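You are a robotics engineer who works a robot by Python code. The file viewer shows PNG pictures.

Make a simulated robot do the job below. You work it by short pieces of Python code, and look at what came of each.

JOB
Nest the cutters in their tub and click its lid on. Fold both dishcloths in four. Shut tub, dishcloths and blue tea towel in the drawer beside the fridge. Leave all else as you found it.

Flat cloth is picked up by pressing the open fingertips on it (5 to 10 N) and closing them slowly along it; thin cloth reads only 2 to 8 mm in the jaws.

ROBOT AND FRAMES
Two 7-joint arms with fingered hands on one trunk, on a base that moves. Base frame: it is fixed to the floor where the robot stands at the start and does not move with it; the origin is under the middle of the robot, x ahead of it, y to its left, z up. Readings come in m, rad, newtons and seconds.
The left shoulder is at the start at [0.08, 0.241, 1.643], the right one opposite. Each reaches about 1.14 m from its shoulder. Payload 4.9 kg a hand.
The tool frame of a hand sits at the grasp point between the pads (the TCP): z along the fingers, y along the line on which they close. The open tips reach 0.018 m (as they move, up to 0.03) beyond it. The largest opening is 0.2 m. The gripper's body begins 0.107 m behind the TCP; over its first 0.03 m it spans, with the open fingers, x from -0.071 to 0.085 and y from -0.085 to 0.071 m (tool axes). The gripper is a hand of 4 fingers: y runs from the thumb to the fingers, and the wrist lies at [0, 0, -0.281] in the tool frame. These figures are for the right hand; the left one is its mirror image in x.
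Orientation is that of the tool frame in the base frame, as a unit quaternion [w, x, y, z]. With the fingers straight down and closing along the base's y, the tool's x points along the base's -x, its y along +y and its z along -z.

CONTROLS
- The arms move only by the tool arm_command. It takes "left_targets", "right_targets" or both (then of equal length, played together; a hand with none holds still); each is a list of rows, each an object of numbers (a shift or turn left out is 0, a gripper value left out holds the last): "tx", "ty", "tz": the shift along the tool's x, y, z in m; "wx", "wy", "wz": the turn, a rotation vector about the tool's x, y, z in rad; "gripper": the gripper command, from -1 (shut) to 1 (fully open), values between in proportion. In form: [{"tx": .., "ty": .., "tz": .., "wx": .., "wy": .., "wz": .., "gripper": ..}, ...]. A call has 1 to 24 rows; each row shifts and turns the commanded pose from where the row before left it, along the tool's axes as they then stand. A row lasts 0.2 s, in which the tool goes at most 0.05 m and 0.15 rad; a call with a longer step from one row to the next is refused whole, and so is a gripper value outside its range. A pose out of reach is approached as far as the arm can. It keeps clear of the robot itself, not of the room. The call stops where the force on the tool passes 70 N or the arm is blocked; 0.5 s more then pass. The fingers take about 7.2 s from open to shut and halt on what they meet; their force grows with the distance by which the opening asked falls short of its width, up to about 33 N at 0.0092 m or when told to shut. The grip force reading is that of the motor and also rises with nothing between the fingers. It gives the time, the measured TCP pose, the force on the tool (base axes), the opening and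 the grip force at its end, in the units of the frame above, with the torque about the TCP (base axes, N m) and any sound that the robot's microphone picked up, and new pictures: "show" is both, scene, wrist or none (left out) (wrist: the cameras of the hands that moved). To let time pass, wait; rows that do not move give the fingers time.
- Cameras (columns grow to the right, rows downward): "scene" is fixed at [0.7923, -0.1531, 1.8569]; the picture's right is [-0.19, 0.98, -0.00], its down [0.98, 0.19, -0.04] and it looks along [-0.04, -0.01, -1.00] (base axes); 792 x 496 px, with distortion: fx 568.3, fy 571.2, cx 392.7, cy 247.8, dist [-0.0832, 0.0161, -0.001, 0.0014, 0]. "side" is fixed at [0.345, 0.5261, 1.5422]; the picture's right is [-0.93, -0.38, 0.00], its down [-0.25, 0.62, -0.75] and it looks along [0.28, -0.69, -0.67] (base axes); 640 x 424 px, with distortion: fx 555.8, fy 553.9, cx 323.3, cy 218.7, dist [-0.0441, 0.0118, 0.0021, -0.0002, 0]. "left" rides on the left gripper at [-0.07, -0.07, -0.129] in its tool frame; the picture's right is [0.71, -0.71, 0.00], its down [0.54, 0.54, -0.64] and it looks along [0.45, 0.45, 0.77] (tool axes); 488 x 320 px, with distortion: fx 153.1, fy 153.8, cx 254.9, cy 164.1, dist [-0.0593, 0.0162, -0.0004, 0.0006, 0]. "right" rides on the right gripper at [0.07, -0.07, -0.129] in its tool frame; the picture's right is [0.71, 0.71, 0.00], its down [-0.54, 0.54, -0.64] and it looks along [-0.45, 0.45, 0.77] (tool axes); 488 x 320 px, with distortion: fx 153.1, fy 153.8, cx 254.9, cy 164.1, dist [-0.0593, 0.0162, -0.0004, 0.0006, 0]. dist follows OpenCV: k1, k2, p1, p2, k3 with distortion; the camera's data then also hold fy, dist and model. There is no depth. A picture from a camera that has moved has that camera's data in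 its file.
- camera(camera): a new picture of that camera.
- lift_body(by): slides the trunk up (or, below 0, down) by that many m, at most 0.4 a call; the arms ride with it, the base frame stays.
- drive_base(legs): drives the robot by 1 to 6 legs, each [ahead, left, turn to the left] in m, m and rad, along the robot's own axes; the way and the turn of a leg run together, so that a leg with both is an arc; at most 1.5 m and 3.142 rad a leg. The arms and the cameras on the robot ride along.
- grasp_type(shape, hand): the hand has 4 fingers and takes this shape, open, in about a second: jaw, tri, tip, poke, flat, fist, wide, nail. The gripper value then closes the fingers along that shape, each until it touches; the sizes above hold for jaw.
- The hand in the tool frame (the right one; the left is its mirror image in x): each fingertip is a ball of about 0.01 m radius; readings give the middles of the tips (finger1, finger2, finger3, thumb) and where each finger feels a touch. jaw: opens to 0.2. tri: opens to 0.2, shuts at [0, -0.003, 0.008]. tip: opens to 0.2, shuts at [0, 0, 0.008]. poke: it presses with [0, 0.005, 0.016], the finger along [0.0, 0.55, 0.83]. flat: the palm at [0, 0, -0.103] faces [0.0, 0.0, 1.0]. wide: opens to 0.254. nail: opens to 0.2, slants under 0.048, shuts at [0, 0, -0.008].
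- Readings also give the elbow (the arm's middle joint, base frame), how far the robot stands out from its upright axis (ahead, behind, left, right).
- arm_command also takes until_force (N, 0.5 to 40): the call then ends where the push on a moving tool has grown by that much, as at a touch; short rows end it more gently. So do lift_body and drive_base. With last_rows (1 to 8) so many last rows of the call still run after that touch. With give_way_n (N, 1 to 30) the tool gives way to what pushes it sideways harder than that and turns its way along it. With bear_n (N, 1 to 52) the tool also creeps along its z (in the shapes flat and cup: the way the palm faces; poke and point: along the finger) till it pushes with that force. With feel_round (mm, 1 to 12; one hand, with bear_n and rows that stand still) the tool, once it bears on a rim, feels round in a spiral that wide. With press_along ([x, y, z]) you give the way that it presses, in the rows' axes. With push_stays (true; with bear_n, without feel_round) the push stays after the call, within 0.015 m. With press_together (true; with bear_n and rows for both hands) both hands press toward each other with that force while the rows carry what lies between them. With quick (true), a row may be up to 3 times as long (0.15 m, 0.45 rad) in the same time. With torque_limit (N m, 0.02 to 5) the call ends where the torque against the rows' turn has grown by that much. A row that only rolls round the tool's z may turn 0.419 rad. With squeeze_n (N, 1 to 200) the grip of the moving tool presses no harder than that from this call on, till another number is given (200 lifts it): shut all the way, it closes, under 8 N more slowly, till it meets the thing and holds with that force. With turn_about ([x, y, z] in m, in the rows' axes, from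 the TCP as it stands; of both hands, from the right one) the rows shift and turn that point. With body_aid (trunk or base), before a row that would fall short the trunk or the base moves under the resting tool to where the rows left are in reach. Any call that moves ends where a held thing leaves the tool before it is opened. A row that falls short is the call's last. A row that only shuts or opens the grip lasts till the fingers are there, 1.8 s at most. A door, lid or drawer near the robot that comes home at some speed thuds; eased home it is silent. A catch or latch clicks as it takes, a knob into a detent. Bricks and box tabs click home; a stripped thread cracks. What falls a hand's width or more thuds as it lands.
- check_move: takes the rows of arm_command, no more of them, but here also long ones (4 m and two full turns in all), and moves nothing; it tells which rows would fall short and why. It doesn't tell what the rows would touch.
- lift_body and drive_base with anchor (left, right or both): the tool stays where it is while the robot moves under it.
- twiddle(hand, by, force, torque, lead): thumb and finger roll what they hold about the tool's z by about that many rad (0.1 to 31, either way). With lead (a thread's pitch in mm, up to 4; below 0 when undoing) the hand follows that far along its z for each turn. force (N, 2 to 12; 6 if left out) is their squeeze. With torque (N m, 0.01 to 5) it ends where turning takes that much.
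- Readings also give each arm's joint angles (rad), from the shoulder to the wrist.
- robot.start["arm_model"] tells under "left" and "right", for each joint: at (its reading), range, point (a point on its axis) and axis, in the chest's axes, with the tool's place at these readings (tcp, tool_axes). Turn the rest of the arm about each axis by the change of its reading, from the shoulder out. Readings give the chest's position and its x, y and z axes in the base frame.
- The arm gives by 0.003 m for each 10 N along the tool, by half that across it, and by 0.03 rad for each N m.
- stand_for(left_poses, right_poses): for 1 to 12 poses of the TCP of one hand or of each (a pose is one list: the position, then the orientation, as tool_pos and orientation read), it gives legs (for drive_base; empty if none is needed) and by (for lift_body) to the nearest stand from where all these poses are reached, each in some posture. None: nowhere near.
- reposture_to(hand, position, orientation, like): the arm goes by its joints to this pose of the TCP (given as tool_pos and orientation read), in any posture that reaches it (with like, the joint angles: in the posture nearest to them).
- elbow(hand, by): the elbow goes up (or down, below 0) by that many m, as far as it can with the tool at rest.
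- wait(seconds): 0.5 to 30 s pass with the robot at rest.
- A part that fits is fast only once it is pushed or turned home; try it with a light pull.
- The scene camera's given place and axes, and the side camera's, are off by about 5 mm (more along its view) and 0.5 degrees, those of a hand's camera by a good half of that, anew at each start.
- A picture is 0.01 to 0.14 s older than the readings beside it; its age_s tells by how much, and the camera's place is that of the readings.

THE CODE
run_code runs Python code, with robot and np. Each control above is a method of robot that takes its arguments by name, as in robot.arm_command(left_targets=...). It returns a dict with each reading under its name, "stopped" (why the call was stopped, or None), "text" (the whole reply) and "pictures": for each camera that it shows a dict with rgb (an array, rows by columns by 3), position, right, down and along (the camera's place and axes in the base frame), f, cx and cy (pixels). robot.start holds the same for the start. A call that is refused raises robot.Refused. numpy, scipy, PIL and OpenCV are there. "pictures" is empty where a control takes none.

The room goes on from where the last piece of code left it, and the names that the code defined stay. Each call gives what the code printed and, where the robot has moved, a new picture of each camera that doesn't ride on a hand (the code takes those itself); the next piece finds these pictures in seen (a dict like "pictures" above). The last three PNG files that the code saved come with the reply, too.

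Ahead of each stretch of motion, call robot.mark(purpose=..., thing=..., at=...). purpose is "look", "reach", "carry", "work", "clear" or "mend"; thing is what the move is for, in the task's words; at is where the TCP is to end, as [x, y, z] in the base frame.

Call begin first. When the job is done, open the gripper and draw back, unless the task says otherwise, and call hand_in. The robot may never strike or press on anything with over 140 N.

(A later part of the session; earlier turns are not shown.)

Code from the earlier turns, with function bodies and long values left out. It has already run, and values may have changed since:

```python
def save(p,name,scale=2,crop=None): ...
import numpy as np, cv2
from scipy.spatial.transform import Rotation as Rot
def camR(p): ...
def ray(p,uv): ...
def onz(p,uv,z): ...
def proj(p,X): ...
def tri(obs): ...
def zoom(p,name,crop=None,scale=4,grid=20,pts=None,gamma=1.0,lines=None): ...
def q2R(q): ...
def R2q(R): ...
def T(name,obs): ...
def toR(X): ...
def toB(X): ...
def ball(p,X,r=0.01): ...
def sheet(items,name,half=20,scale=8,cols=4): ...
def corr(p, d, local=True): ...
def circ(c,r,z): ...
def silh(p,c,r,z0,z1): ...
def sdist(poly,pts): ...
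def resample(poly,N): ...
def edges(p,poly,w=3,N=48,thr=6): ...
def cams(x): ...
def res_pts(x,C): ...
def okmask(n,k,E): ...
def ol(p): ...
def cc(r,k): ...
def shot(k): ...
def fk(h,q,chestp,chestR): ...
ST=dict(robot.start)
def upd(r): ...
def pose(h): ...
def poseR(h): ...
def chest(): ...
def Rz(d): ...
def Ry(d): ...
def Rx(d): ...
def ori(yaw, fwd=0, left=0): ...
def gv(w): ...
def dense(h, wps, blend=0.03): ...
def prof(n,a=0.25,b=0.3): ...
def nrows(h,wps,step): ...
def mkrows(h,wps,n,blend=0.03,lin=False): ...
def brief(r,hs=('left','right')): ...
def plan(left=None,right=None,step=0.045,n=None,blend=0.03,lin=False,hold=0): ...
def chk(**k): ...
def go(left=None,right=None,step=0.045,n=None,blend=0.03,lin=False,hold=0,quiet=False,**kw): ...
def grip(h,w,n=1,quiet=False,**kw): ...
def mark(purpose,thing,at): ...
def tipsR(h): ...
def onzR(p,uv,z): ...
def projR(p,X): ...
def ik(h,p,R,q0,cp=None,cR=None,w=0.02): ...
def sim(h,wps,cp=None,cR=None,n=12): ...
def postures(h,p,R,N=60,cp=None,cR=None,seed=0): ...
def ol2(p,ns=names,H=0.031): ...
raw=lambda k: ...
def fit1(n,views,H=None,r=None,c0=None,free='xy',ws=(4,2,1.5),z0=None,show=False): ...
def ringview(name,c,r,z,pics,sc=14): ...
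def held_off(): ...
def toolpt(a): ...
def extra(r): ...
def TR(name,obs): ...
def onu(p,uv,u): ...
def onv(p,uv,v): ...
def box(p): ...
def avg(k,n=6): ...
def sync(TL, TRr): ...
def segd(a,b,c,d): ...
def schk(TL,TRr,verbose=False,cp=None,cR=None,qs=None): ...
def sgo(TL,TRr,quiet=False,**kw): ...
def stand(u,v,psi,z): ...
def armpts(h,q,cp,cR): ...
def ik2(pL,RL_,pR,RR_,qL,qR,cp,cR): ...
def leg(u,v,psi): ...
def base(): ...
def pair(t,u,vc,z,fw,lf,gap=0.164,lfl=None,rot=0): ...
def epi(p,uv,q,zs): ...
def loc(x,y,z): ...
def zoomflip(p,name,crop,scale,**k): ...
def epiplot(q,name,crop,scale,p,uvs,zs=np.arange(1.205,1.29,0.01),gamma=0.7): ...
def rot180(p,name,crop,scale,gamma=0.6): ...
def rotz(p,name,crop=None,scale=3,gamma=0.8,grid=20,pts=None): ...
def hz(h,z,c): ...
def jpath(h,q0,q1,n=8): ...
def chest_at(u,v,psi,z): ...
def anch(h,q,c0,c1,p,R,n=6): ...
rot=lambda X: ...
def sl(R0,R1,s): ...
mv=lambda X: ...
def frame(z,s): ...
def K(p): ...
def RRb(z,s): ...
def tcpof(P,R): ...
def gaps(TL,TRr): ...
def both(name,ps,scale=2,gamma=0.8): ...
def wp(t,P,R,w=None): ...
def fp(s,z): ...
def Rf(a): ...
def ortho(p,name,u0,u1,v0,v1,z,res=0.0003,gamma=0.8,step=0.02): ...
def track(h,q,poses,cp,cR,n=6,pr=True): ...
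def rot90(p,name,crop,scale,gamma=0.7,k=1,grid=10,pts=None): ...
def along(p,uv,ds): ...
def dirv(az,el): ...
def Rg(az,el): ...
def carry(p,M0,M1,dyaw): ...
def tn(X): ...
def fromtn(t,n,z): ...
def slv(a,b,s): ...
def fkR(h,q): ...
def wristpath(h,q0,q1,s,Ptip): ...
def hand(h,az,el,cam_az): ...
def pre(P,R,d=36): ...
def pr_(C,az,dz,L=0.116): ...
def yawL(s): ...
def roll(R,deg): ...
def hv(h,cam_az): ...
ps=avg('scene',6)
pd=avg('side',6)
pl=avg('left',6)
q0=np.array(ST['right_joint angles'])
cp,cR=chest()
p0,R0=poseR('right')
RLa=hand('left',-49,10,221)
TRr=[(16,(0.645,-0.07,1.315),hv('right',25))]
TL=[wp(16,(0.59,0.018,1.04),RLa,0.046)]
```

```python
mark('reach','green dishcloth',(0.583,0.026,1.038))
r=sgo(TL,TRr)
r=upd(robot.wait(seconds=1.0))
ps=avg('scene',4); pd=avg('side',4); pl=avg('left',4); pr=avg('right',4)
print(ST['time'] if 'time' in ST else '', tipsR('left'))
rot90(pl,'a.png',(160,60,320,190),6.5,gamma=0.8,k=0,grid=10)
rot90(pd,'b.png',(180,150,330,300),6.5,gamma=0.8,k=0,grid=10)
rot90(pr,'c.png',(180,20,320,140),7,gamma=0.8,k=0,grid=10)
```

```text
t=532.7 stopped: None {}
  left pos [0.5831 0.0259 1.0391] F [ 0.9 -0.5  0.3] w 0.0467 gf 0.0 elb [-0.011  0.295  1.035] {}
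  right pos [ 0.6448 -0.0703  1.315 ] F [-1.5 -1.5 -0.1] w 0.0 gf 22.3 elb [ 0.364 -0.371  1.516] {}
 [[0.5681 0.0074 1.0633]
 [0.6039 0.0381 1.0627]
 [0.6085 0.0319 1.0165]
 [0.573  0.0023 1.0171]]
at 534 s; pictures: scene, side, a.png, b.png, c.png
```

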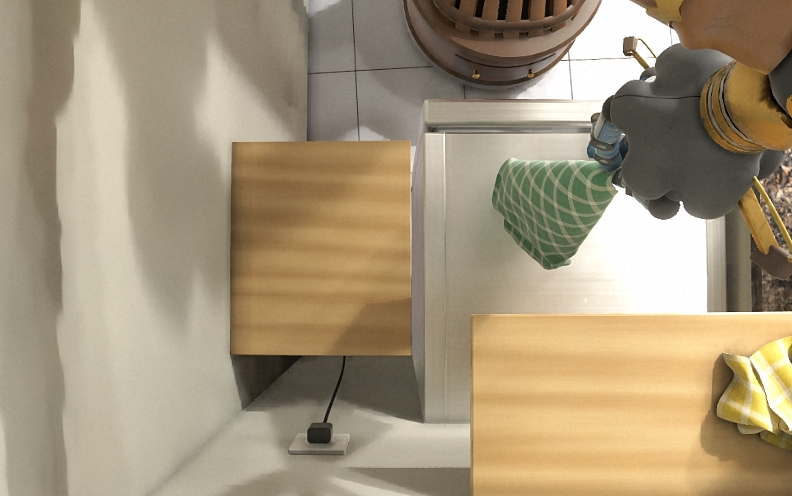

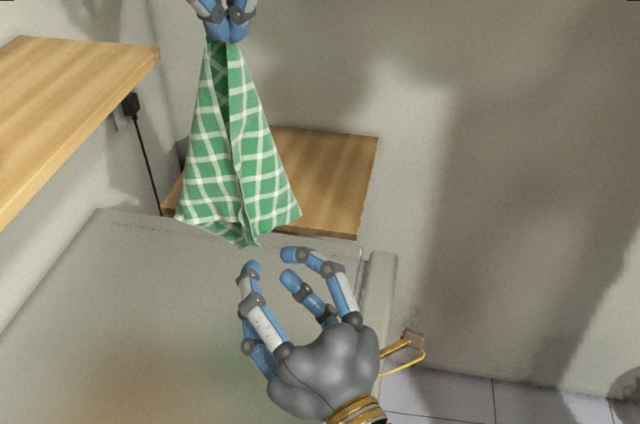

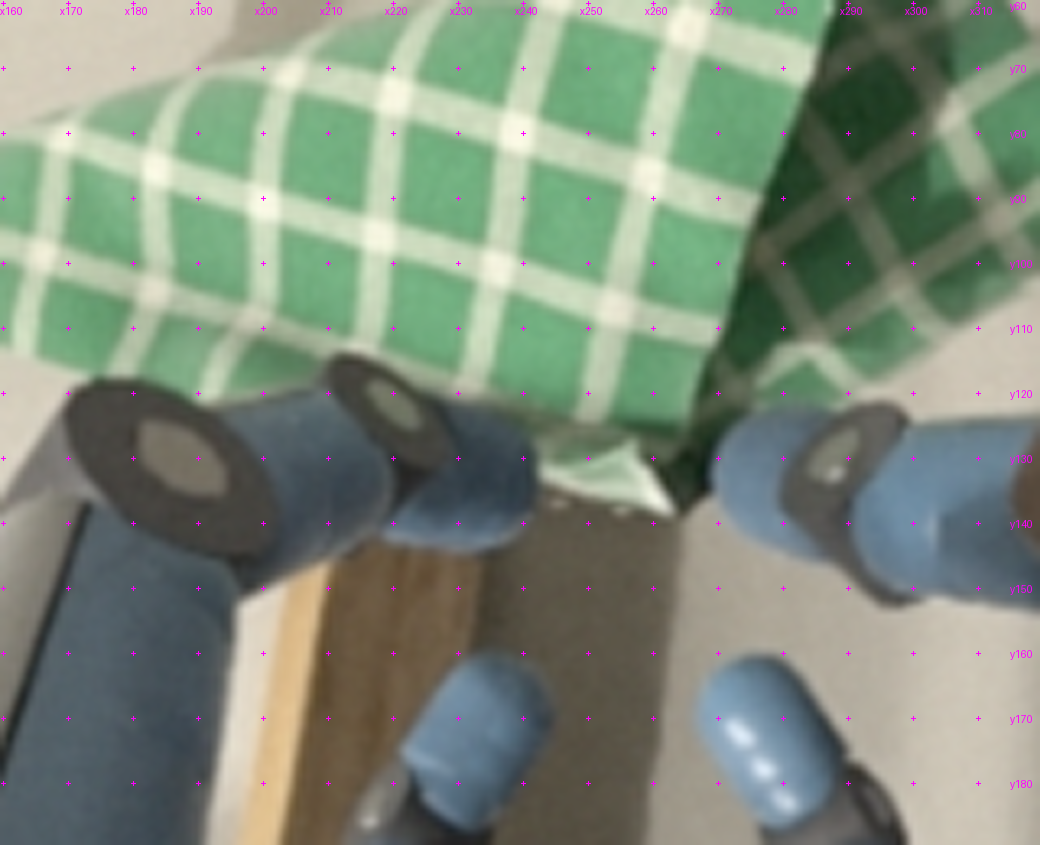

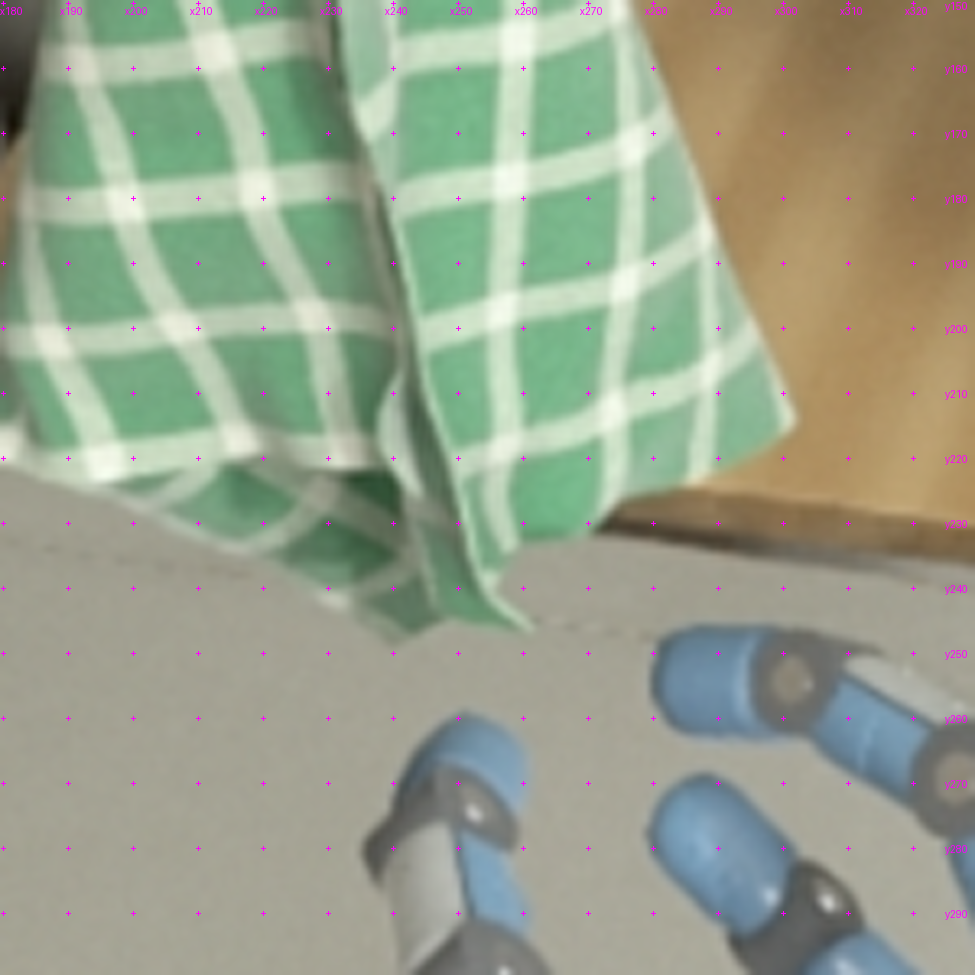

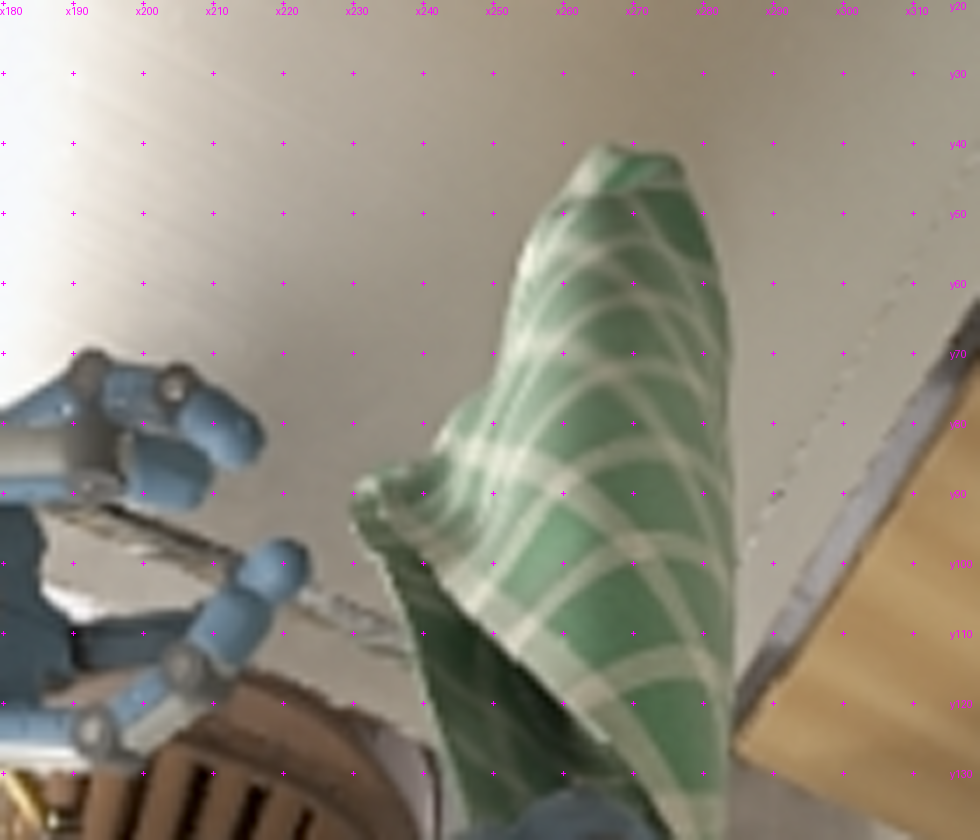

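```python
Ct=TR('C tip',[(pl,(263,138.5)),(pd,(261,246.5))])
TR('C tip3',[(pl,(263,138.5)),(pd,(261,246.5)),(pr,(230,90))])
C1=TR('stripe1 end',[(pl,(265,126)),(pd,(246,244))])
TR('stripe1 end b',[(pl,(256,128)),(pd,(246,244))])
C2=TR('stripe2 end',[(pl,(268,111)),(pd,(257,234))])
TR('2,1',[(pl,(254,106.5)),(pd,(256,219))]); TR('3,1',[(pl,(259.5,87)),(pd,(274,213))])
# predicted from the last measurement, turned rigidly
ax0=np.array([0.6153,-0.0991,1.2928]); ax1=poseR('right')[0]
old=dict(Ctip=(0.5543,-0.0916,1.0228),Cedge=(0.5733,-0.0769,1.0192),C11=(0.5831,-0.0796,1.0407),C01=(0.5598,-0.0846,1.0451),Atip=(0.5679,-0.0779,1.0546),A10=(0.5962,-0.0728,1.047))
for k,v in old.items():
    X=ax1+Rz(-43)@(np.array(v)-ax0); print(k,X,projR(pl,X),projR(pd,X),projR(pr,X))
```

```text
C tip [ 0.6128 -0.0126  1.0415] [array([-3.5, -5.9]), array([-3.2,  6.2])]
C tip3 [ 0.6157 -0.0146  1.0403] [array([-2.3, -6.5]), array([-4.9,  5.4]), array([-0.7,  0.7])]
stripe1 end [ 0.6334 -0.0299  1.037 ] [array([0.3, 0.6]), array([ 0.4, -0.6])]
stripe1 end b [ 0.6289 -0.0223  1.0476] [array([1. , 1.8]), array([ 1.2, -1.9])]
stripe2 end [ 0.6255 -0.0504  1.0355] [array([-0.1, -0.2]), array([-0.2,  0.2])]
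2,1 [ 0.6271 -0.0566  1.0565] [array([-0.1, -0.2]), array([-0.1,  0.2])]
3,1 [ 0.6099 -0.0775  1.0504] [array([-0.6, -1.2]), array([-0.9,  0.9])]
Ctip [ 0.6053 -0.0232  1.045 ] [257.2928 122.1023] [265.6675 245.7189] [230.9228  96.702 ]
Cedge [ 0.6292 -0.0254  1.0414] [261.6588 128.1994] [248.1752 243.813 ] [235.2988  87.429 ]
C11 [ 0.6345 -0.0341  1.0629] [248.1057 122.833 ] [244.7025 226.4088] [238.6844  89.1676]
C01 [ 0.6141 -0.0218  1.0673] [241.1818 124.6425] [257.3433 232.7323] [230.484   95.7416]
Atip [ 0.6246 -0.0225  1.0768] [236.1398 126.8105] [248.6746 225.609 ] [231.7884  92.7103]
A10 [ 0.6488 -0.038   1.0692] [245.9199 124.0297] [234.3865 219.1216] [242.4322  84.5643]
at 534 s; pictures: none, as the robot has not moved
```

```python
print(TR('C tip',[(pl,(256,127.5)),(pd,(261,246.5))]))
PC=np.array([0.6225,-0.0255,1.051])
lat=dirv(-139,0)
TL=[wp(4,PC-0.026*dirv(-49,0)+0.004*lat+[0,0,-0.008],RLa,0.044),wp(8,PC,RLa,0.04)]
schk(TL,None)
mark('reach','green dishcloth',tcpof(PC,RLa))
r=sgo(TL,None)
pd=avg('side',3); pl=avg('left',3); pr=avg('right',3)
print(tipsR('left'))
rot90(pl,'a.png',(190,90,320,200),8,gamma=0.8,k=0,grid=10)
rot90(pd,'b.png',(190,180,310,290),8,gamma=0.8,k=0,grid=10)
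rot90(pr,'c.png',(190,50,280,130),10,gamma=0.8,k=0,grid=10)
```

```text
C tip [ 0.6102 -0.0184  1.0468] [array([-0.2, -0.3]), array([-0.2,  0.3])]
[ 0.6102 -0.0184  1.0468]
left 8 max step 0.01 0.002
['every row is in reach']
t=535.7 stopped: None {}
  left pos [ 0.6145 -0.0173  1.0494] F [ 1.2 -0.7 -0.1] w 0.0403 gf 0.0 elb [0.039 0.328 1.047] {}
[[ 0.6008 -0.0347  1.0719]
 [ 0.6316 -0.0079  1.0712]
 [ 0.6382 -0.0128  1.0309]
 [ 0.6061 -0.0399  1.03  ]]
at 536 s; pictures: scene, side, a.png, b.png, c.png
```

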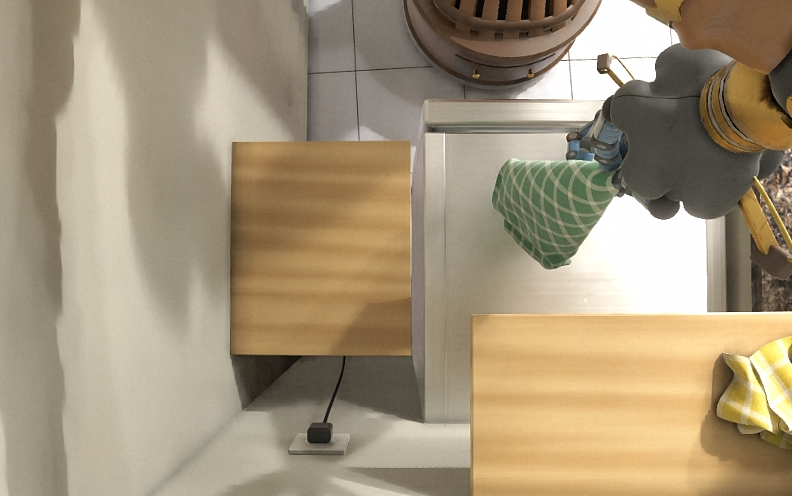

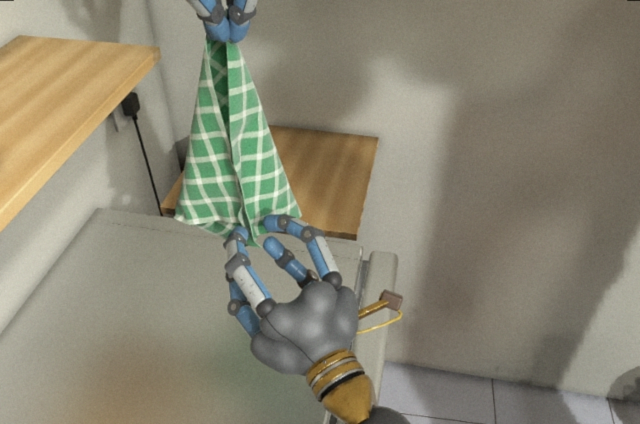

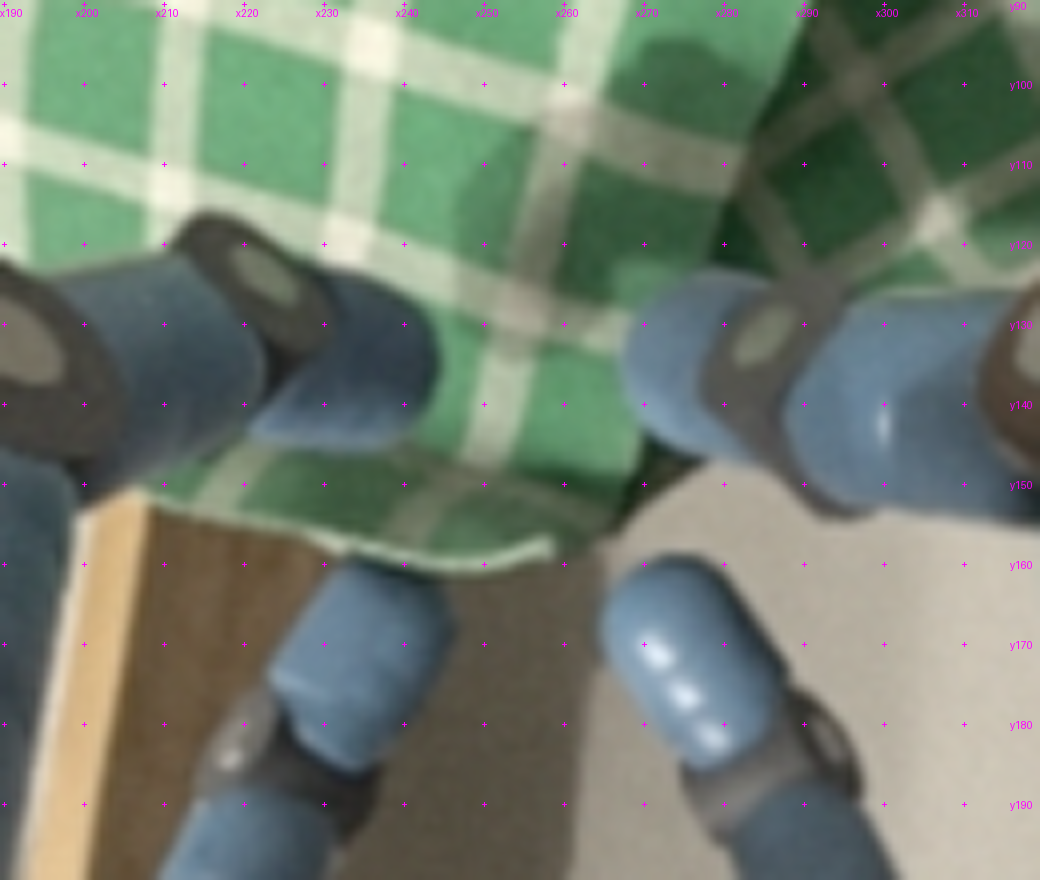

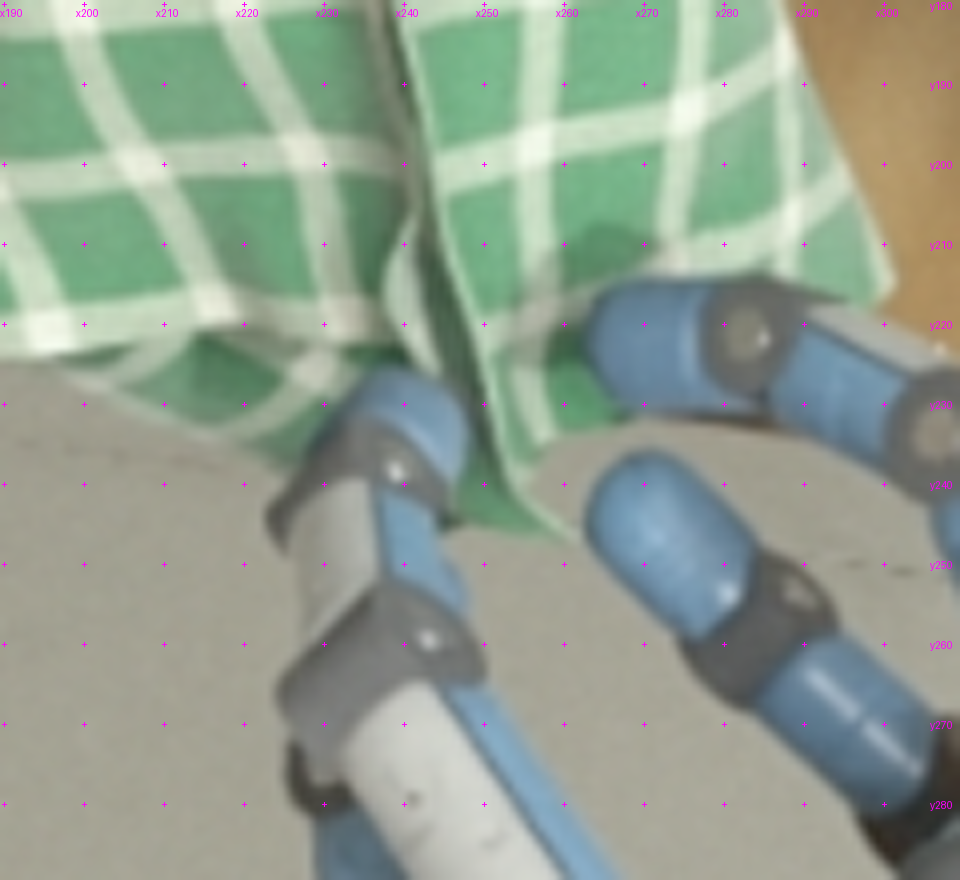

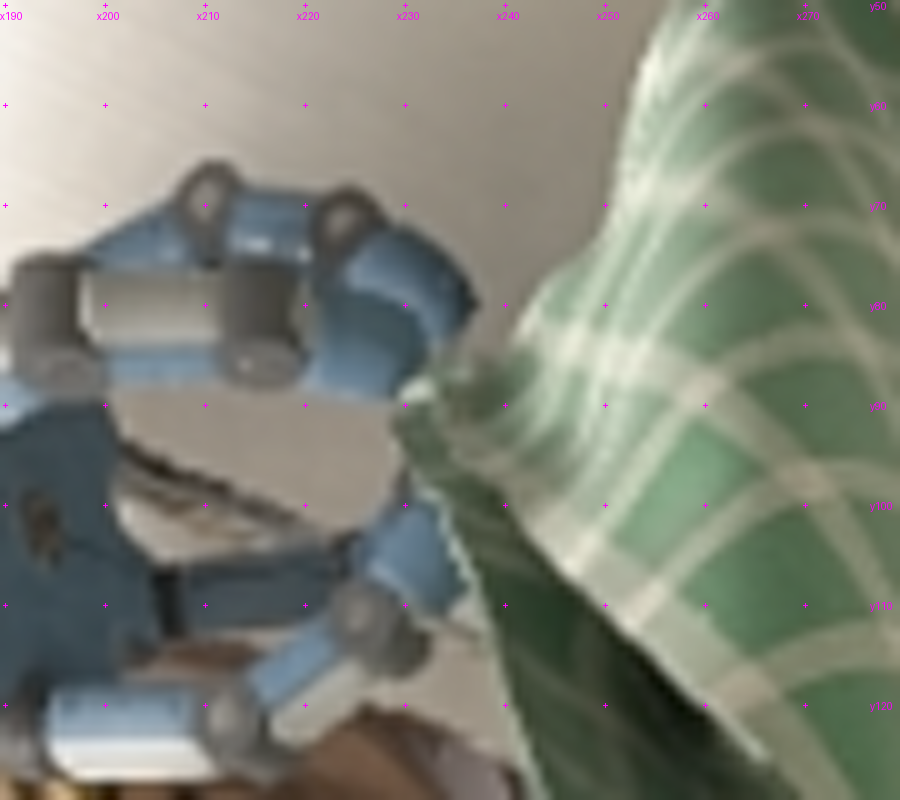

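```python
PC=np.array([0.6295,-0.0325,1.0525])
r=sgo([wp(3,PC,RLa,0.036)],None)
r=upd(robot.arm_command(left_targets=[dict(gripper=-1)],squeeze_n=22)); brief(r,['left'])
pd=avg('side',3); pl=avg('left',3); pr=avg('right',3)
print(tipsR('left'))
rot90(pl,'a.png',(190,90,320,200),8,gamma=0.8,k=0,grid=10)
rot90(pd,'b.png',(190,170,310,280),8,gamma=0.8,k=0,grid=10)
```

```text
t=537.3 stopped: None {}
  left pos [ 0.6234 -0.0241  1.0493] F [2.1 0.4 0.8] w 0.0359 gf 0.1 elb [0.053 0.332 1.051] {}
t=539.6 stopped: None {}
  left pos [ 0.6233 -0.0241  1.0494] F [2.1 0.4 0.9] w 0.0 gf 22.3 elb [0.052 0.332 1.051] {}
[[ 0.6256 -0.0388  1.0586]
 [ 0.6389 -0.0279  1.0591]
 [ 0.6371 -0.0292  1.0463]
 [ 0.6268 -0.0367  1.0443]]
at 540 s; pictures: scene, side, a.png, b.png
```

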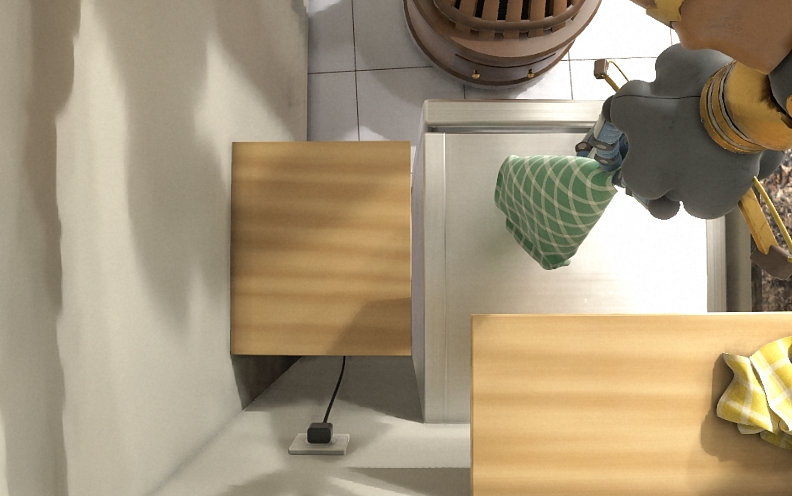

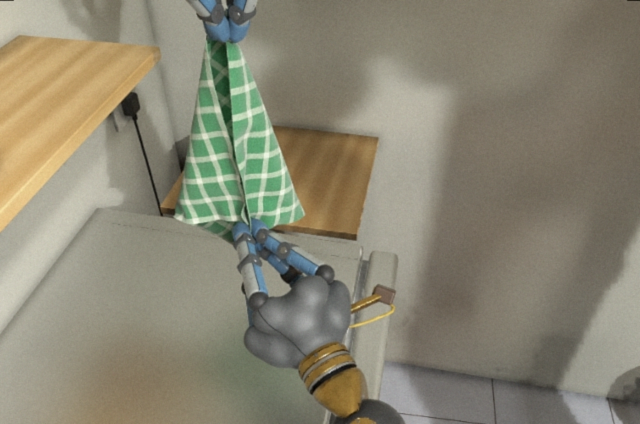

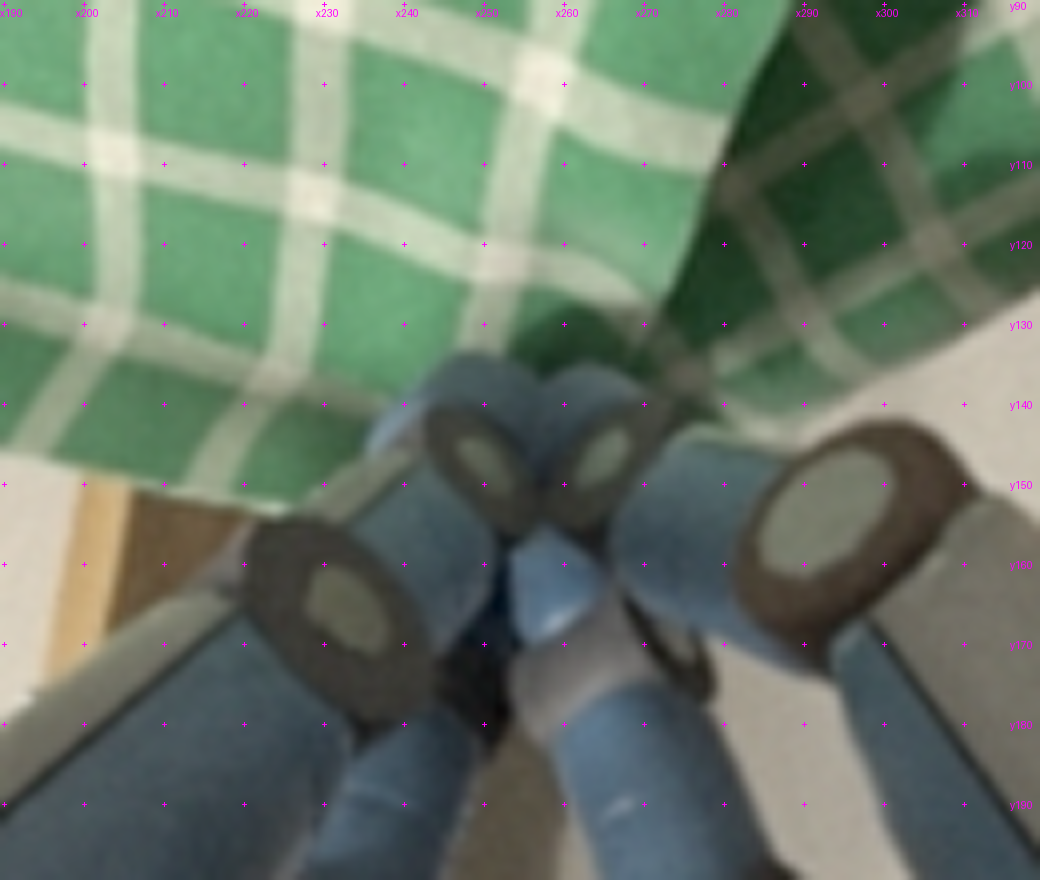

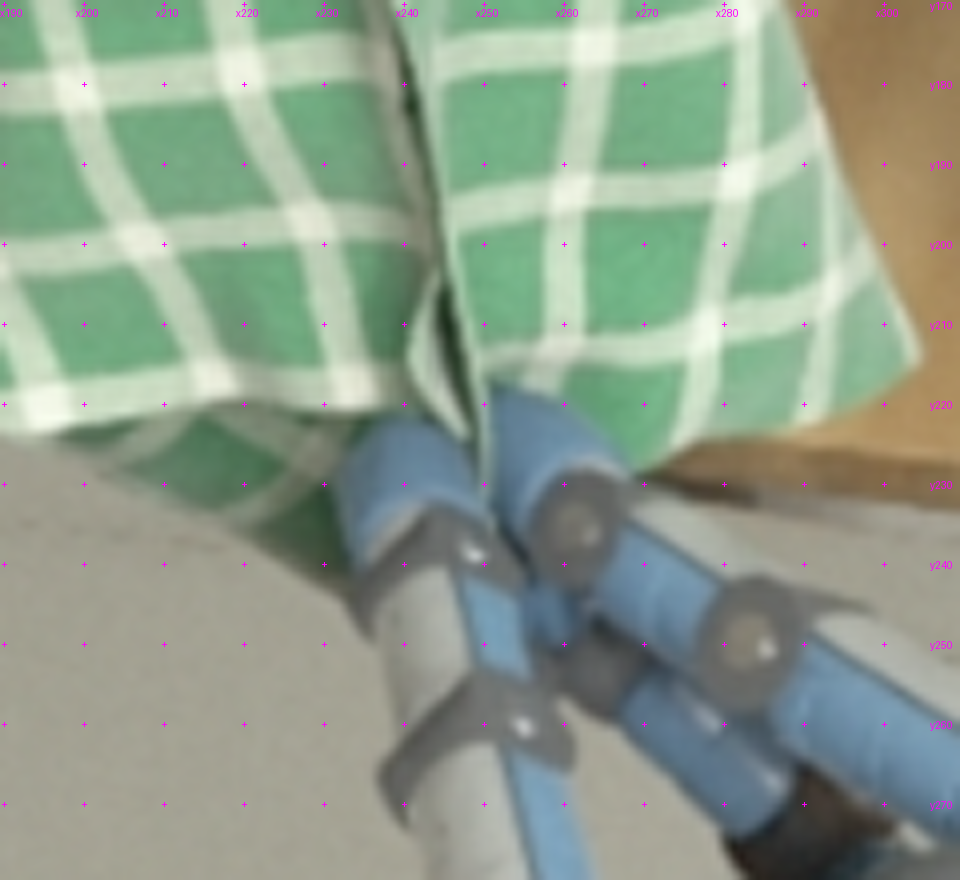

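```python
RLf=hand('left',-90,-78,180); RRf=hand('right',92,-50,2)
R0r=poseR('right')[1]
TL=[wp(6,(0.595,0.03,1.085),sl(RLa,RLf,0.25)),wp(14,(0.53,0.105,1.16),sl(RLa,RLf,0.68)),wp(22,(0.47,0.128,1.185),RLf)]
TRr=[wp(6,(0.625,-0.08,1.295),sl(R0r,RRf,0.25)),wp(14,(0.55,-0.10,1.255),sl(R0r,RRf,0.68)),wp(22,(0.47,-0.105,1.185),RRf)]
print(gaps(TL,TRr))
q=schk(TL,TRr,verbose=3)
```

```text
[0.255, 0.252, 0.248, 0.244, 0.241, 0.239, 0.236, 0.232, 0.229, 0.227, 0.226, 0.226, 0.226, 0.227, 0.227, 0.226, 0.226, 0.227, 0.229, 0.231, 0.232, 0.233]
left 22 max step 0.018 0.097
right 22 max step 0.018 0.046
min hand gap 0.284
['every row is in reach']
3  [0.61 0.   1.06] [ 1.   0.4 -1.5  1.6  2.  -0.4 -0.8] 0.00 el [0.07 0.41 1.07] | [ 0.64 -0.07  1.31] [ 0.5  1.6 -1.4  1.4  1.6 -1.7  2.9] 0.00 el [ 0.36 -0.38  1.5 ] | 0.66
6  [0.59 0.04 1.09] [ 1.   1.  -1.9  1.8  1.8 -0.2 -0.3] 0.00 el [0.15 0.56 1.21] | [ 0.63 -0.08  1.31] [ 0.6  1.6 -1.3  1.4  1.7 -1.7  2.9] 0.00 el [ 0.35 -0.41  1.48] | 0.63
9  [0.57 0.07 1.12] [ 1.   1.3 -1.9  1.9  1.5 -0.2  0.3] 0.00 el [0.2  0.61 1.34] | [ 0.6  -0.09  1.29] [ 0.7  1.5 -1.3  1.5  1.7 -1.7  3. ] 0.00 el [ 0.33 -0.45  1.45] | 0.59
12  [0.54 0.1  1.15] [ 1.   1.5 -1.9  2.   1.6 -0.5  0.3] 0.00 el [0.22 0.62 1.44] | [ 0.57 -0.1   1.28] [ 0.8  1.6 -1.5  1.7  1.9 -1.4  3. ] 0.00 el [ 0.29 -0.5   1.5 ] | 0.56
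15  [0.52 0.12 1.17] [ 0.9  1.7 -1.8  2.   1.7 -0.7  0.4] 0.00 el [0.24 0.6  1.51] | [ 0.54 -0.11  1.26] [ 0.9  1.7 -1.6  1.8  2.  -1.2  3. ] 0.00 el [ 0.26 -0.53  1.52] | 0.53
18  [0.49 0.12 1.19] [ 0.8  1.8 -1.8  2.   1.8 -0.9  0.4] 0.00 el [0.26 0.57 1.57] | [ 0.5  -0.11  1.22] [ 1.   1.6 -1.7  1.9  2.1 -1.   3. ] 0.00 el [ 0.22 -0.57  1.5 ] | 0.50
21  [0.47 0.13 1.2 ] [ 0.7  1.9 -1.8  2.   1.9 -1.   0.3] 0.00 el [0.28 0.53 1.6 ] | [ 0.47 -0.11  1.2 ] [ 1.1  1.6 -1.7  2.   2.1 -0.9  3. ] 0.00 el [ 0.2  -0.59  1.48] | 0.49
22  [0.47 0.13 1.2 ] [ 0.7  1.9 -1.8  2.   1.9 -1.   0.3] 0.00 el [0.28 0.53 1.61] | [ 0.47 -0.11  1.19] [ 1.1  1.6 -1.7  2.   2.1 -0.9  3. ] 0.00 el [ 0.19 -0.59  1.48] | 0.49
at 540 s; pictures: scene, side
```

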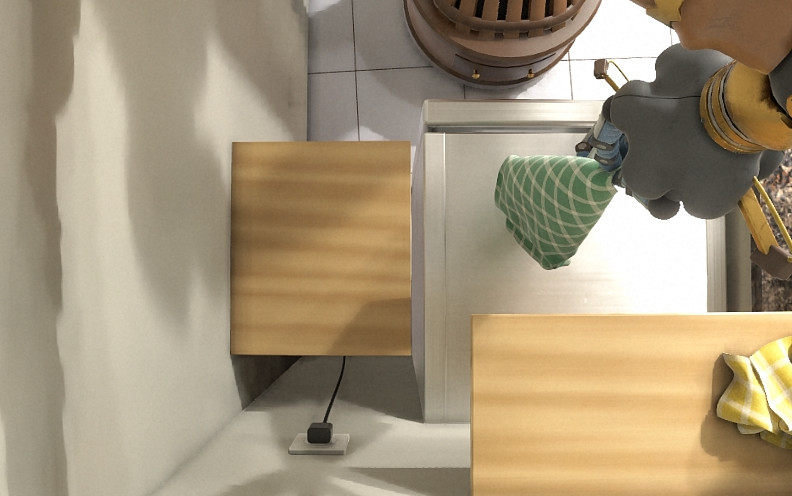

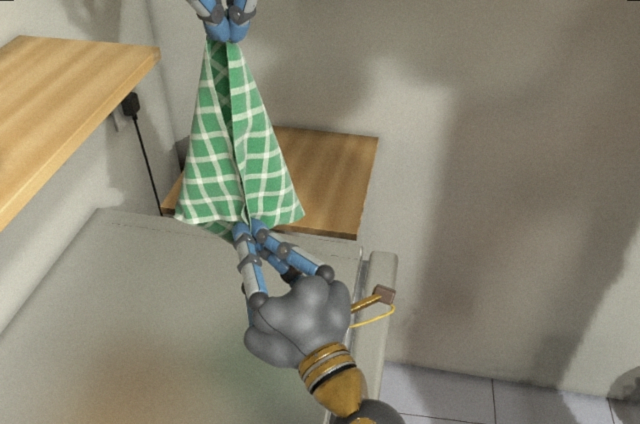

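```python
def Rv(d): return Rot.from_rotvec([0,-np.radians(d),0]).as_matrix()   # fingers (down) swing towards +u
print(Rv(30)@np.array([0,0,-1.]))
cp,cR=chest()
qr=np.array(ST['right_joint angles']); ql=np.array(ST['left_joint angles'])
for yaw,side,f0 in ((10,35,10),(15,35,20),(20,40,25)):
    print('right',yaw,side,f0)
    RR=lambda f: Rv(f)@Rz(yaw)@hand('right',90,-(90-side),0)
    track('right',qr,[poseR('right'),(np.array([0.58,-0.10,1.18]),RR(f0)),(np.array([0.43,-0.10,1.17]),RR(f0)),(np.array([0.43,-0.10,1.09]),RR(f0)),(np.array([0.60,-0.10,0.97]),RR(f0)),(np.array([0.43,-0.10,0.885]),RR(40))],cp,cR)
for f0 in (10,25):
    print('left',f0)
    RL_=lambda f: Rv(f)@hand('left',-90,-75,180)
    track('left',ql,[poseR('left'),(np.array([0.60,0.02,1.07]),hand('left',-72,0,198)),(np.array([0.59,0.08,1.12]),hand('left',-75,-35,195)),(np.array([0.58,0.135,1.18]),RL_(f0)),(np.array([0.43,0.135,1.17]),RL_(f0)),(np.array([0.43,0.135,1.09]),RL_(f0)),(np.array([0.60,0.135,0.97]),RL_(f0)),(np.array([0.43,0.135,0.885]),RL_(40))],cp,cR)
```

```text
[ 0.5    0.    -0.866]
right 10 35 10
   right [ 0.64 -0.07  1.32] [ 0.46  1.63 -1.38  1.36  1.59 -1.77  2.84] err 0.000 el [ 0.37 -0.37  1.51]
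   right [ 0.58 -0.1   1.18] [ 0.88  1.17 -1.33  1.71  1.59 -1.39  2.89] err 0.000 el [ 0.25 -0.5   1.31]
   right [ 0.43 -0.1   1.17] [ 0.94  0.63 -1.02  2.16  1.27 -1.9   3.  ] err 0.001 el [ 0.14 -0.41  1.13]
   right [ 0.43 -0.1   1.09] [ 1.04  0.49 -1.13  2.1   1.11 -1.86  2.82] err 0.000 el [ 0.09 -0.38  1.09]
   right [ 0.6  -0.1   0.97] [ 0.73  0.68 -1.05  1.44  1.14 -1.51  2.53] err 0.000 el [ 0.19 -0.38  1.15]
   right [ 0.43 -0.1   0.88] [ 1.19 -0.34 -0.8   1.99  0.54 -1.53  1.57] err 0.000 el [-0.07 -0.09  1.05]
right 15 35 20
   right [ 0.64 -0.07  1.32] [ 0.46  1.63 -1.38  1.36  1.59 -1.77  2.84] err 0.000 el [ 0.37 -0.37  1.51]
   right [ 0.58 -0.1   1.18] [ 0.93  1.16 -1.35  1.8   1.5  -1.33  2.79] err 0.000 el [ 0.23 -0.51  1.31]
   right [ 0.43 -0.1   1.17] [ 1.19  1.07 -1.49  2.23  1.41 -1.35  2.98] err 0.000 el [ 0.14 -0.56  1.27]
   right [ 0.43 -0.1   1.09] [ 1.25  0.98 -1.64  2.18  1.29 -1.29  2.88] err 0.000 el [ 0.11 -0.55  1.23]
   right [ 0.6  -0.1   0.97] [ 0.91  0.95 -1.53  1.54  1.37 -1.13  2.52] err 0.000 el [ 0.21 -0.47  1.22]
   right [ 0.43 -0.1   0.88] [ 1.56  0.77 -2.14  1.99  0.84 -0.77  2.5 ] err 0.000 el [-0.01 -0.51  1.14]
right 20 40 25
   right [ 0.64 -0.07  1.32] [ 0.46  1.63 -1.38  1.36  1.59 -1.77  2.84] err 0.000 el [ 0.37 -0.37  1.51]
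   right [ 0.58 -0.1   1.18] [ 0.94  1.12 -1.34  1.78  1.54 -1.32  2.61] err 0.000 el [ 0.23 -0.51  1.3 ]
   right [ 0.43 -0.1   1.17] [ 1.21  1.03 -1.48  2.21  1.45 -1.35  2.8 ] err 0.000 el [ 0.13 -0.55  1.25]
   right [ 0.43 -0.1   1.09] [ 1.28  0.94 -1.63  2.15  1.34 -1.28  2.69] err 0.000 el [ 0.1  -0.54  1.22]
   right [ 0.6  -0.1   0.97] [ 0.92  0.92 -1.5   1.5   1.42 -1.13  2.32] err 0.000 el [ 0.2  -0.47  1.21]
   right [ 0.43 -0.1   0.88] [ 1.53  0.75 -2.06  1.93  1.03 -0.85  2.28] err 0.000 el [-0.   -0.5   1.14]
left 10
   left [ 0.62 -0.02  1.05] [ 0.75  0.27 -1.18  1.44  2.23 -0.5  -1.16] err 0.000 el [0.06 0.33 1.05]
   left [0.6  0.02 1.07] [ 0.87  0.59 -1.38  1.42  2.17 -0.82 -0.81] err 0.000 el [0.13 0.44 1.11]
   left [0.59 0.08 1.12] [ 0.91  1.19 -1.66  1.71  1.8  -0.74  0.  ] err 0.000 el [0.22 0.58 1.31]
   left [0.58 0.14 1.18] [ 0.72  1.68 -1.73  1.8   1.62 -1.08  0.25] err 0.000 el [0.29 0.54 1.52]
   left [0.43 0.14 1.17] [ 0.87  1.71 -1.76  2.24  1.44 -1.04  0.57] err 0.000 el [0.25 0.59 1.53]
   left [0.43 0.14 1.09] [ 0.84  1.61 -1.9   2.2   1.27 -0.99  0.6 ] err 0.000 el [0.26 0.58 1.48]
   left [0.6  0.14 0.97] [ 0.63  1.42 -1.95  1.58  1.4  -0.88  0.19] err 0.000 el [0.31 0.51 1.4 ]
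   left [0.43 0.14 0.88] [ 1.09  1.01 -2.3   2.09 -0.   -0.97  0.73] err 0.000 el [0.13 0.58 1.22]
left 25
   left [ 0.62 -0.02  1.05] [ 0.75  0.27 -1.18  1.44  2.23 -0.5  -1.16] err 0.000 el [0.06 0.33 1.05]
   left [0.6  0.02 1.07] [ 0.87  0.59 -1.38  1.42  2.17 -0.82 -0.81] err 0.000 el [0.13 0.44 1.11]
   left [0.59 0.08 1.12] [ 0.91  1.19 -1.66  1.71  1.8  -0.74  0.  ] err 0.000 el [0.22 0.58 1.31]
   left [0.58 0.14 1.18] [ 0.79  1.65 -1.75  2.    1.22 -0.98  0.48] err 0.000 el [0.27 0.57 1.51]
   left [0.43 0.14 1.17] [ 0.92  1.63 -1.78  2.41  1.01 -1.1   0.78] err 0.000 el [0.23 0.61 1.5 ]
   left [0.43 0.14 1.09] [ 0.91  1.51 -1.94  2.35  0.81 -1.07  0.79] err 0.000 el [0.24 0.6  1.44]
   left [0.6  0.14 0.97] [ 0.71  1.39 -2.01  1.76  0.91 -0.78  0.5 ] err 0.000 el [0.29 0.53 1.38]
   left [0.43 0.14 0.88] [ 1.06  1.04 -2.31  2.09 -0.01 -0.97  0.78] err 0.000 el [0.14 0.58 1.23]
at 540 s; pictures: none, as the robot has not moved
```

```python
SC=np.array([0.44,0.45,1.54])
def clr(TL,TRr,every=3,qs=None,cp=None,cR=None):
    o=sync(TL,TRr); N=len(next(iter(o.values()))[0]); c=chest() if cp is None else (cp,cR)
    q={h:np.array(qs[h] if qs else ST[h+'_joint angles']) for h in o}
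    for i in range(N):
        line=''
        for h in o:
            q[h],e,el=ik(h,*o[h][1][i],q[h],cp,cR); J=toR(fk(h,q[h],*c)[2]); P=o[h][1][i][0]
            line+=' %s %s e%.2f el %s wr %s'%(h[0],q[h].round(1),e,J[3].round(2),J[5].round(2))
            if h=='left': line+=' cam %.2f'%min(segd(J[3],J[5],SC,SC+1e-6),segd(J[5],P,SC,SC+1e-6))
            line+=' |'
        if i%every==every-1 or i==N-1: print(i+1,line)
    return q
RLf=Rv(12)@hand('left',-90,-48,180); RRf=Rv(12)@Rz(12)@hand('right',90,-55,0)
TL=[wp(6,(0.61,0.02,1.075),hand('left',-70,-2,200)),wp(13,(0.585,0.095,1.13),hand('left',-80,-25,190)),wp(20,(0.57,0.135,1.165),RLf)]
TRr=[wp(6,(0.635,-0.075,1.295),sl(R0r,RRf,0.25)),wp(13,(0.60,-0.09,1.255),sl(R0r,RRf,0.68)),wp(20,(0.57,-0.098,1.165),RRf)]
print(gaps(TL,TRr)); q=clr(TL,TRr); schk(TL,TRr)
```

```text
[0.255, 0.253, 0.25, 0.246, 0.243, 0.241, 0.238, 0.234, 0.23, 0.227, 0.225, 0.224, 0.224, 0.222, 0.221, 0.221, 0.224, 0.228, 0.231, 0.233]
3  l [ 0.9  0.4 -1.3  1.4  2.2 -0.6 -1. ] e0.00 el [0.09 0.39 1.07] wr [0.47 0.23 1.03] cam 0.53 | r [ 0.5  1.6 -1.4  1.4  1.6 -1.7  2.9] e0.00 el [ 0.36 -0.38  1.51] wr [ 0.64 -0.09  1.59] |
6  l [ 0.9  0.6 -1.4  1.5  2.1 -0.8 -0.7] e0.00 el [0.13 0.46 1.12] wr [0.51 0.29 1.09] cam 0.46 | r [ 0.6  1.6 -1.3  1.4  1.6 -1.7  2.9] e0.00 el [ 0.35 -0.41  1.49] wr [ 0.63 -0.12  1.58] |
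9  l [ 1.   0.8 -1.5  1.6  2.  -0.8 -0.5] e0.00 el [0.15 0.51 1.17] wr [0.52 0.33 1.16] cam 0.39 | r [ 0.6  1.5 -1.3  1.5  1.6 -1.6  2.9] e0.00 el [ 0.33 -0.44  1.46] wr [ 0.62 -0.16  1.56] |
12  l [ 1.   1.  -1.5  1.6  2.  -0.9 -0.4] e0.00 el [0.18 0.56 1.23] wr [0.53 0.35 1.23] cam 0.31 | r [ 0.7  1.4 -1.3  1.6  1.6 -1.6  2.9] e0.00 el [ 0.31 -0.47  1.42] wr [ 0.6  -0.19  1.53] |
15  l [ 1.   1.2 -1.6  1.7  1.9 -0.9 -0.3] e0.00 el [0.2  0.59 1.3 ] wr [0.54 0.35 1.3 ] cam 0.24 | r [ 0.8  1.3 -1.3  1.7  1.6 -1.5  2.9] e0.00 el [ 0.28 -0.49  1.37] wr [ 0.58 -0.23  1.49] |
18  l [ 1.   1.3 -1.6  1.8  1.8 -0.9 -0.2] e0.00 el [0.21 0.6  1.36] wr [0.53 0.34 1.36] cam 0.18 | r [ 0.9  1.2 -1.3  1.7  1.6 -1.4  2.9] e0.00 el [ 0.25 -0.51  1.32] wr [ 0.56 -0.25  1.42] |
20  l [ 1.   1.3 -1.6  1.8  1.8 -0.9 -0.2] e0.00 el [0.22 0.61 1.38] wr [0.52 0.33 1.38] cam 0.17 | r [ 0.9  1.2 -1.3  1.8  1.6 -1.4  2.9] e0.00 el [ 0.24 -0.51  1.31] wr [ 0.55 -0.26  1.41] |
left 20 max step 0.016 0.094
right 20 max step 0.018 0.041
min hand gap 0.301
['every row is in reach']
at 540 s; pictures: scene, side
```

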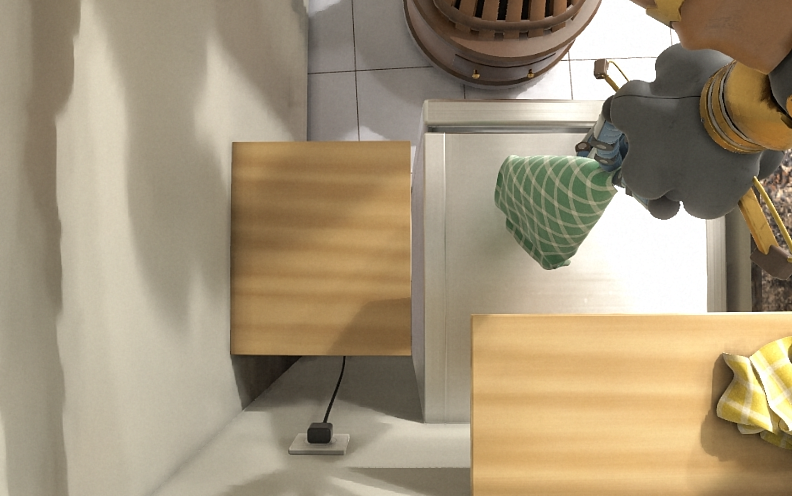

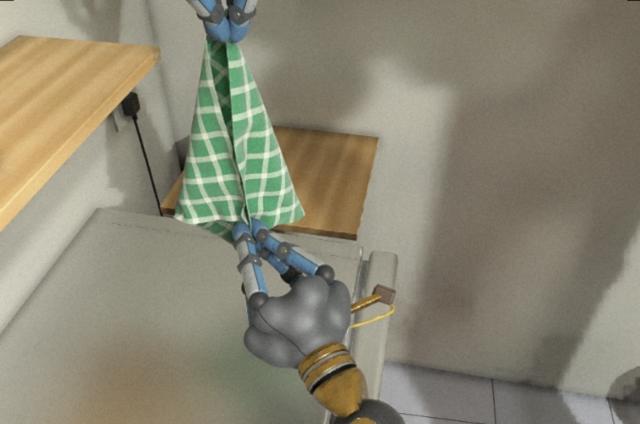

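```python
RLf=hand('left',-66,-40,197); RRf=Rv(10)@Rz(14)@hand('right',90,-58,0)
TL=[wp(6,(0.607,0.02,1.075),hand('left',-60,-2,210)),wp(13,(0.578,0.09,1.13),hand('left',-65,-22,202)),wp(20,(0.56,0.133,1.165),RLf)]
TRr=[wp(6,(0.635,-0.075,1.295),sl(R0r,RRf,0.25)),wp(13,(0.60,-0.09,1.255),sl(R0r,RRf,0.68)),wp(20,(0.575,-0.098,1.165),RRf)]
print(gaps(TL,TRr)); q=clr(TL,TRr,5); schk(TL,TRr)
mark('work','green dishcloth',(0.56,0.133,1.17))
r=sgo(TL,TRr)
ps=avg('scene',2); pd=avg('side',2); pl=avg('left',2); pr=avg('right',2)
rot90(pl,'a.png',(0,0,488,320),2.3,gamma=0.8,k=0,grid=20)
rot90(pr,'b.png',(0,0,488,320),2.3,gamma=0.8,k=0,grid=20)
```

```text
[0.255, 0.253, 0.25, 0.247, 0.244, 0.241, 0.238, 0.234, 0.229, 0.226, 0.223, 0.221, 0.22, 0.219, 0.218, 0.219, 0.222, 0.226, 0.23, 0.231]
5  l [ 1.   0.5 -1.5  1.6  2.  -0.5 -0.7] e0.00 el [0.08 0.43 1.09] wr [0.46 0.26 1.07] cam 0.50 | r [ 0.5  1.6 -1.3  1.4  1.6 -1.7  2.9] e0.00 el [ 0.36 -0.4   1.49] wr [ 0.64 -0.1   1.59] |
10  l [ 1.1  0.9 -1.7  1.8  1.8 -0.5 -0.3] e0.00 el [0.12 0.56 1.19] wr [0.46 0.32 1.17] cam 0.38 | r [ 0.6  1.5 -1.3  1.5  1.6 -1.6  2.9] e0.00 el [ 0.33 -0.44  1.45] wr [ 0.62 -0.16  1.56] |
15  l [ 1.1  1.2 -1.7  1.9  1.7 -0.5  0.1] e0.00 el [0.16 0.62 1.32] wr [0.47 0.34 1.28] cam 0.26 | r [ 0.8  1.3 -1.3  1.7  1.6 -1.5  2.9] e0.00 el [ 0.29 -0.48  1.39] wr [ 0.59 -0.21  1.49] |
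20  l [ 1.   1.4 -1.7  2.   1.7 -0.6  0.3] e0.00 el [0.19 0.64 1.4 ] wr [0.47 0.34 1.35] cam 0.18 | r [ 0.9  1.2 -1.3  1.7  1.6 -1.4  2.9] e0.00 el [ 0.25 -0.5   1.32] wr [ 0.57 -0.25  1.42] |
left 20 max step 0.015 0.062
right 20 max step 0.018 0.037
min hand gap 0.298
['every row is in reach']
t=545.1 stopped: None {}
  left pos [0.5555 0.1399 1.1731] F [ 0.4 -0.2 -1. ] w 0.0 gf 22.2 elb [0.186 0.637 1.432] {}
  right pos [ 0.575  -0.1032  1.1745] F [-0.3 -0.6  0.7] w 0.0 gf 22.6 elb [ 0.25  -0.505  1.325] {}
at 548 s; pictures: scene, side, a.png, b.png
```

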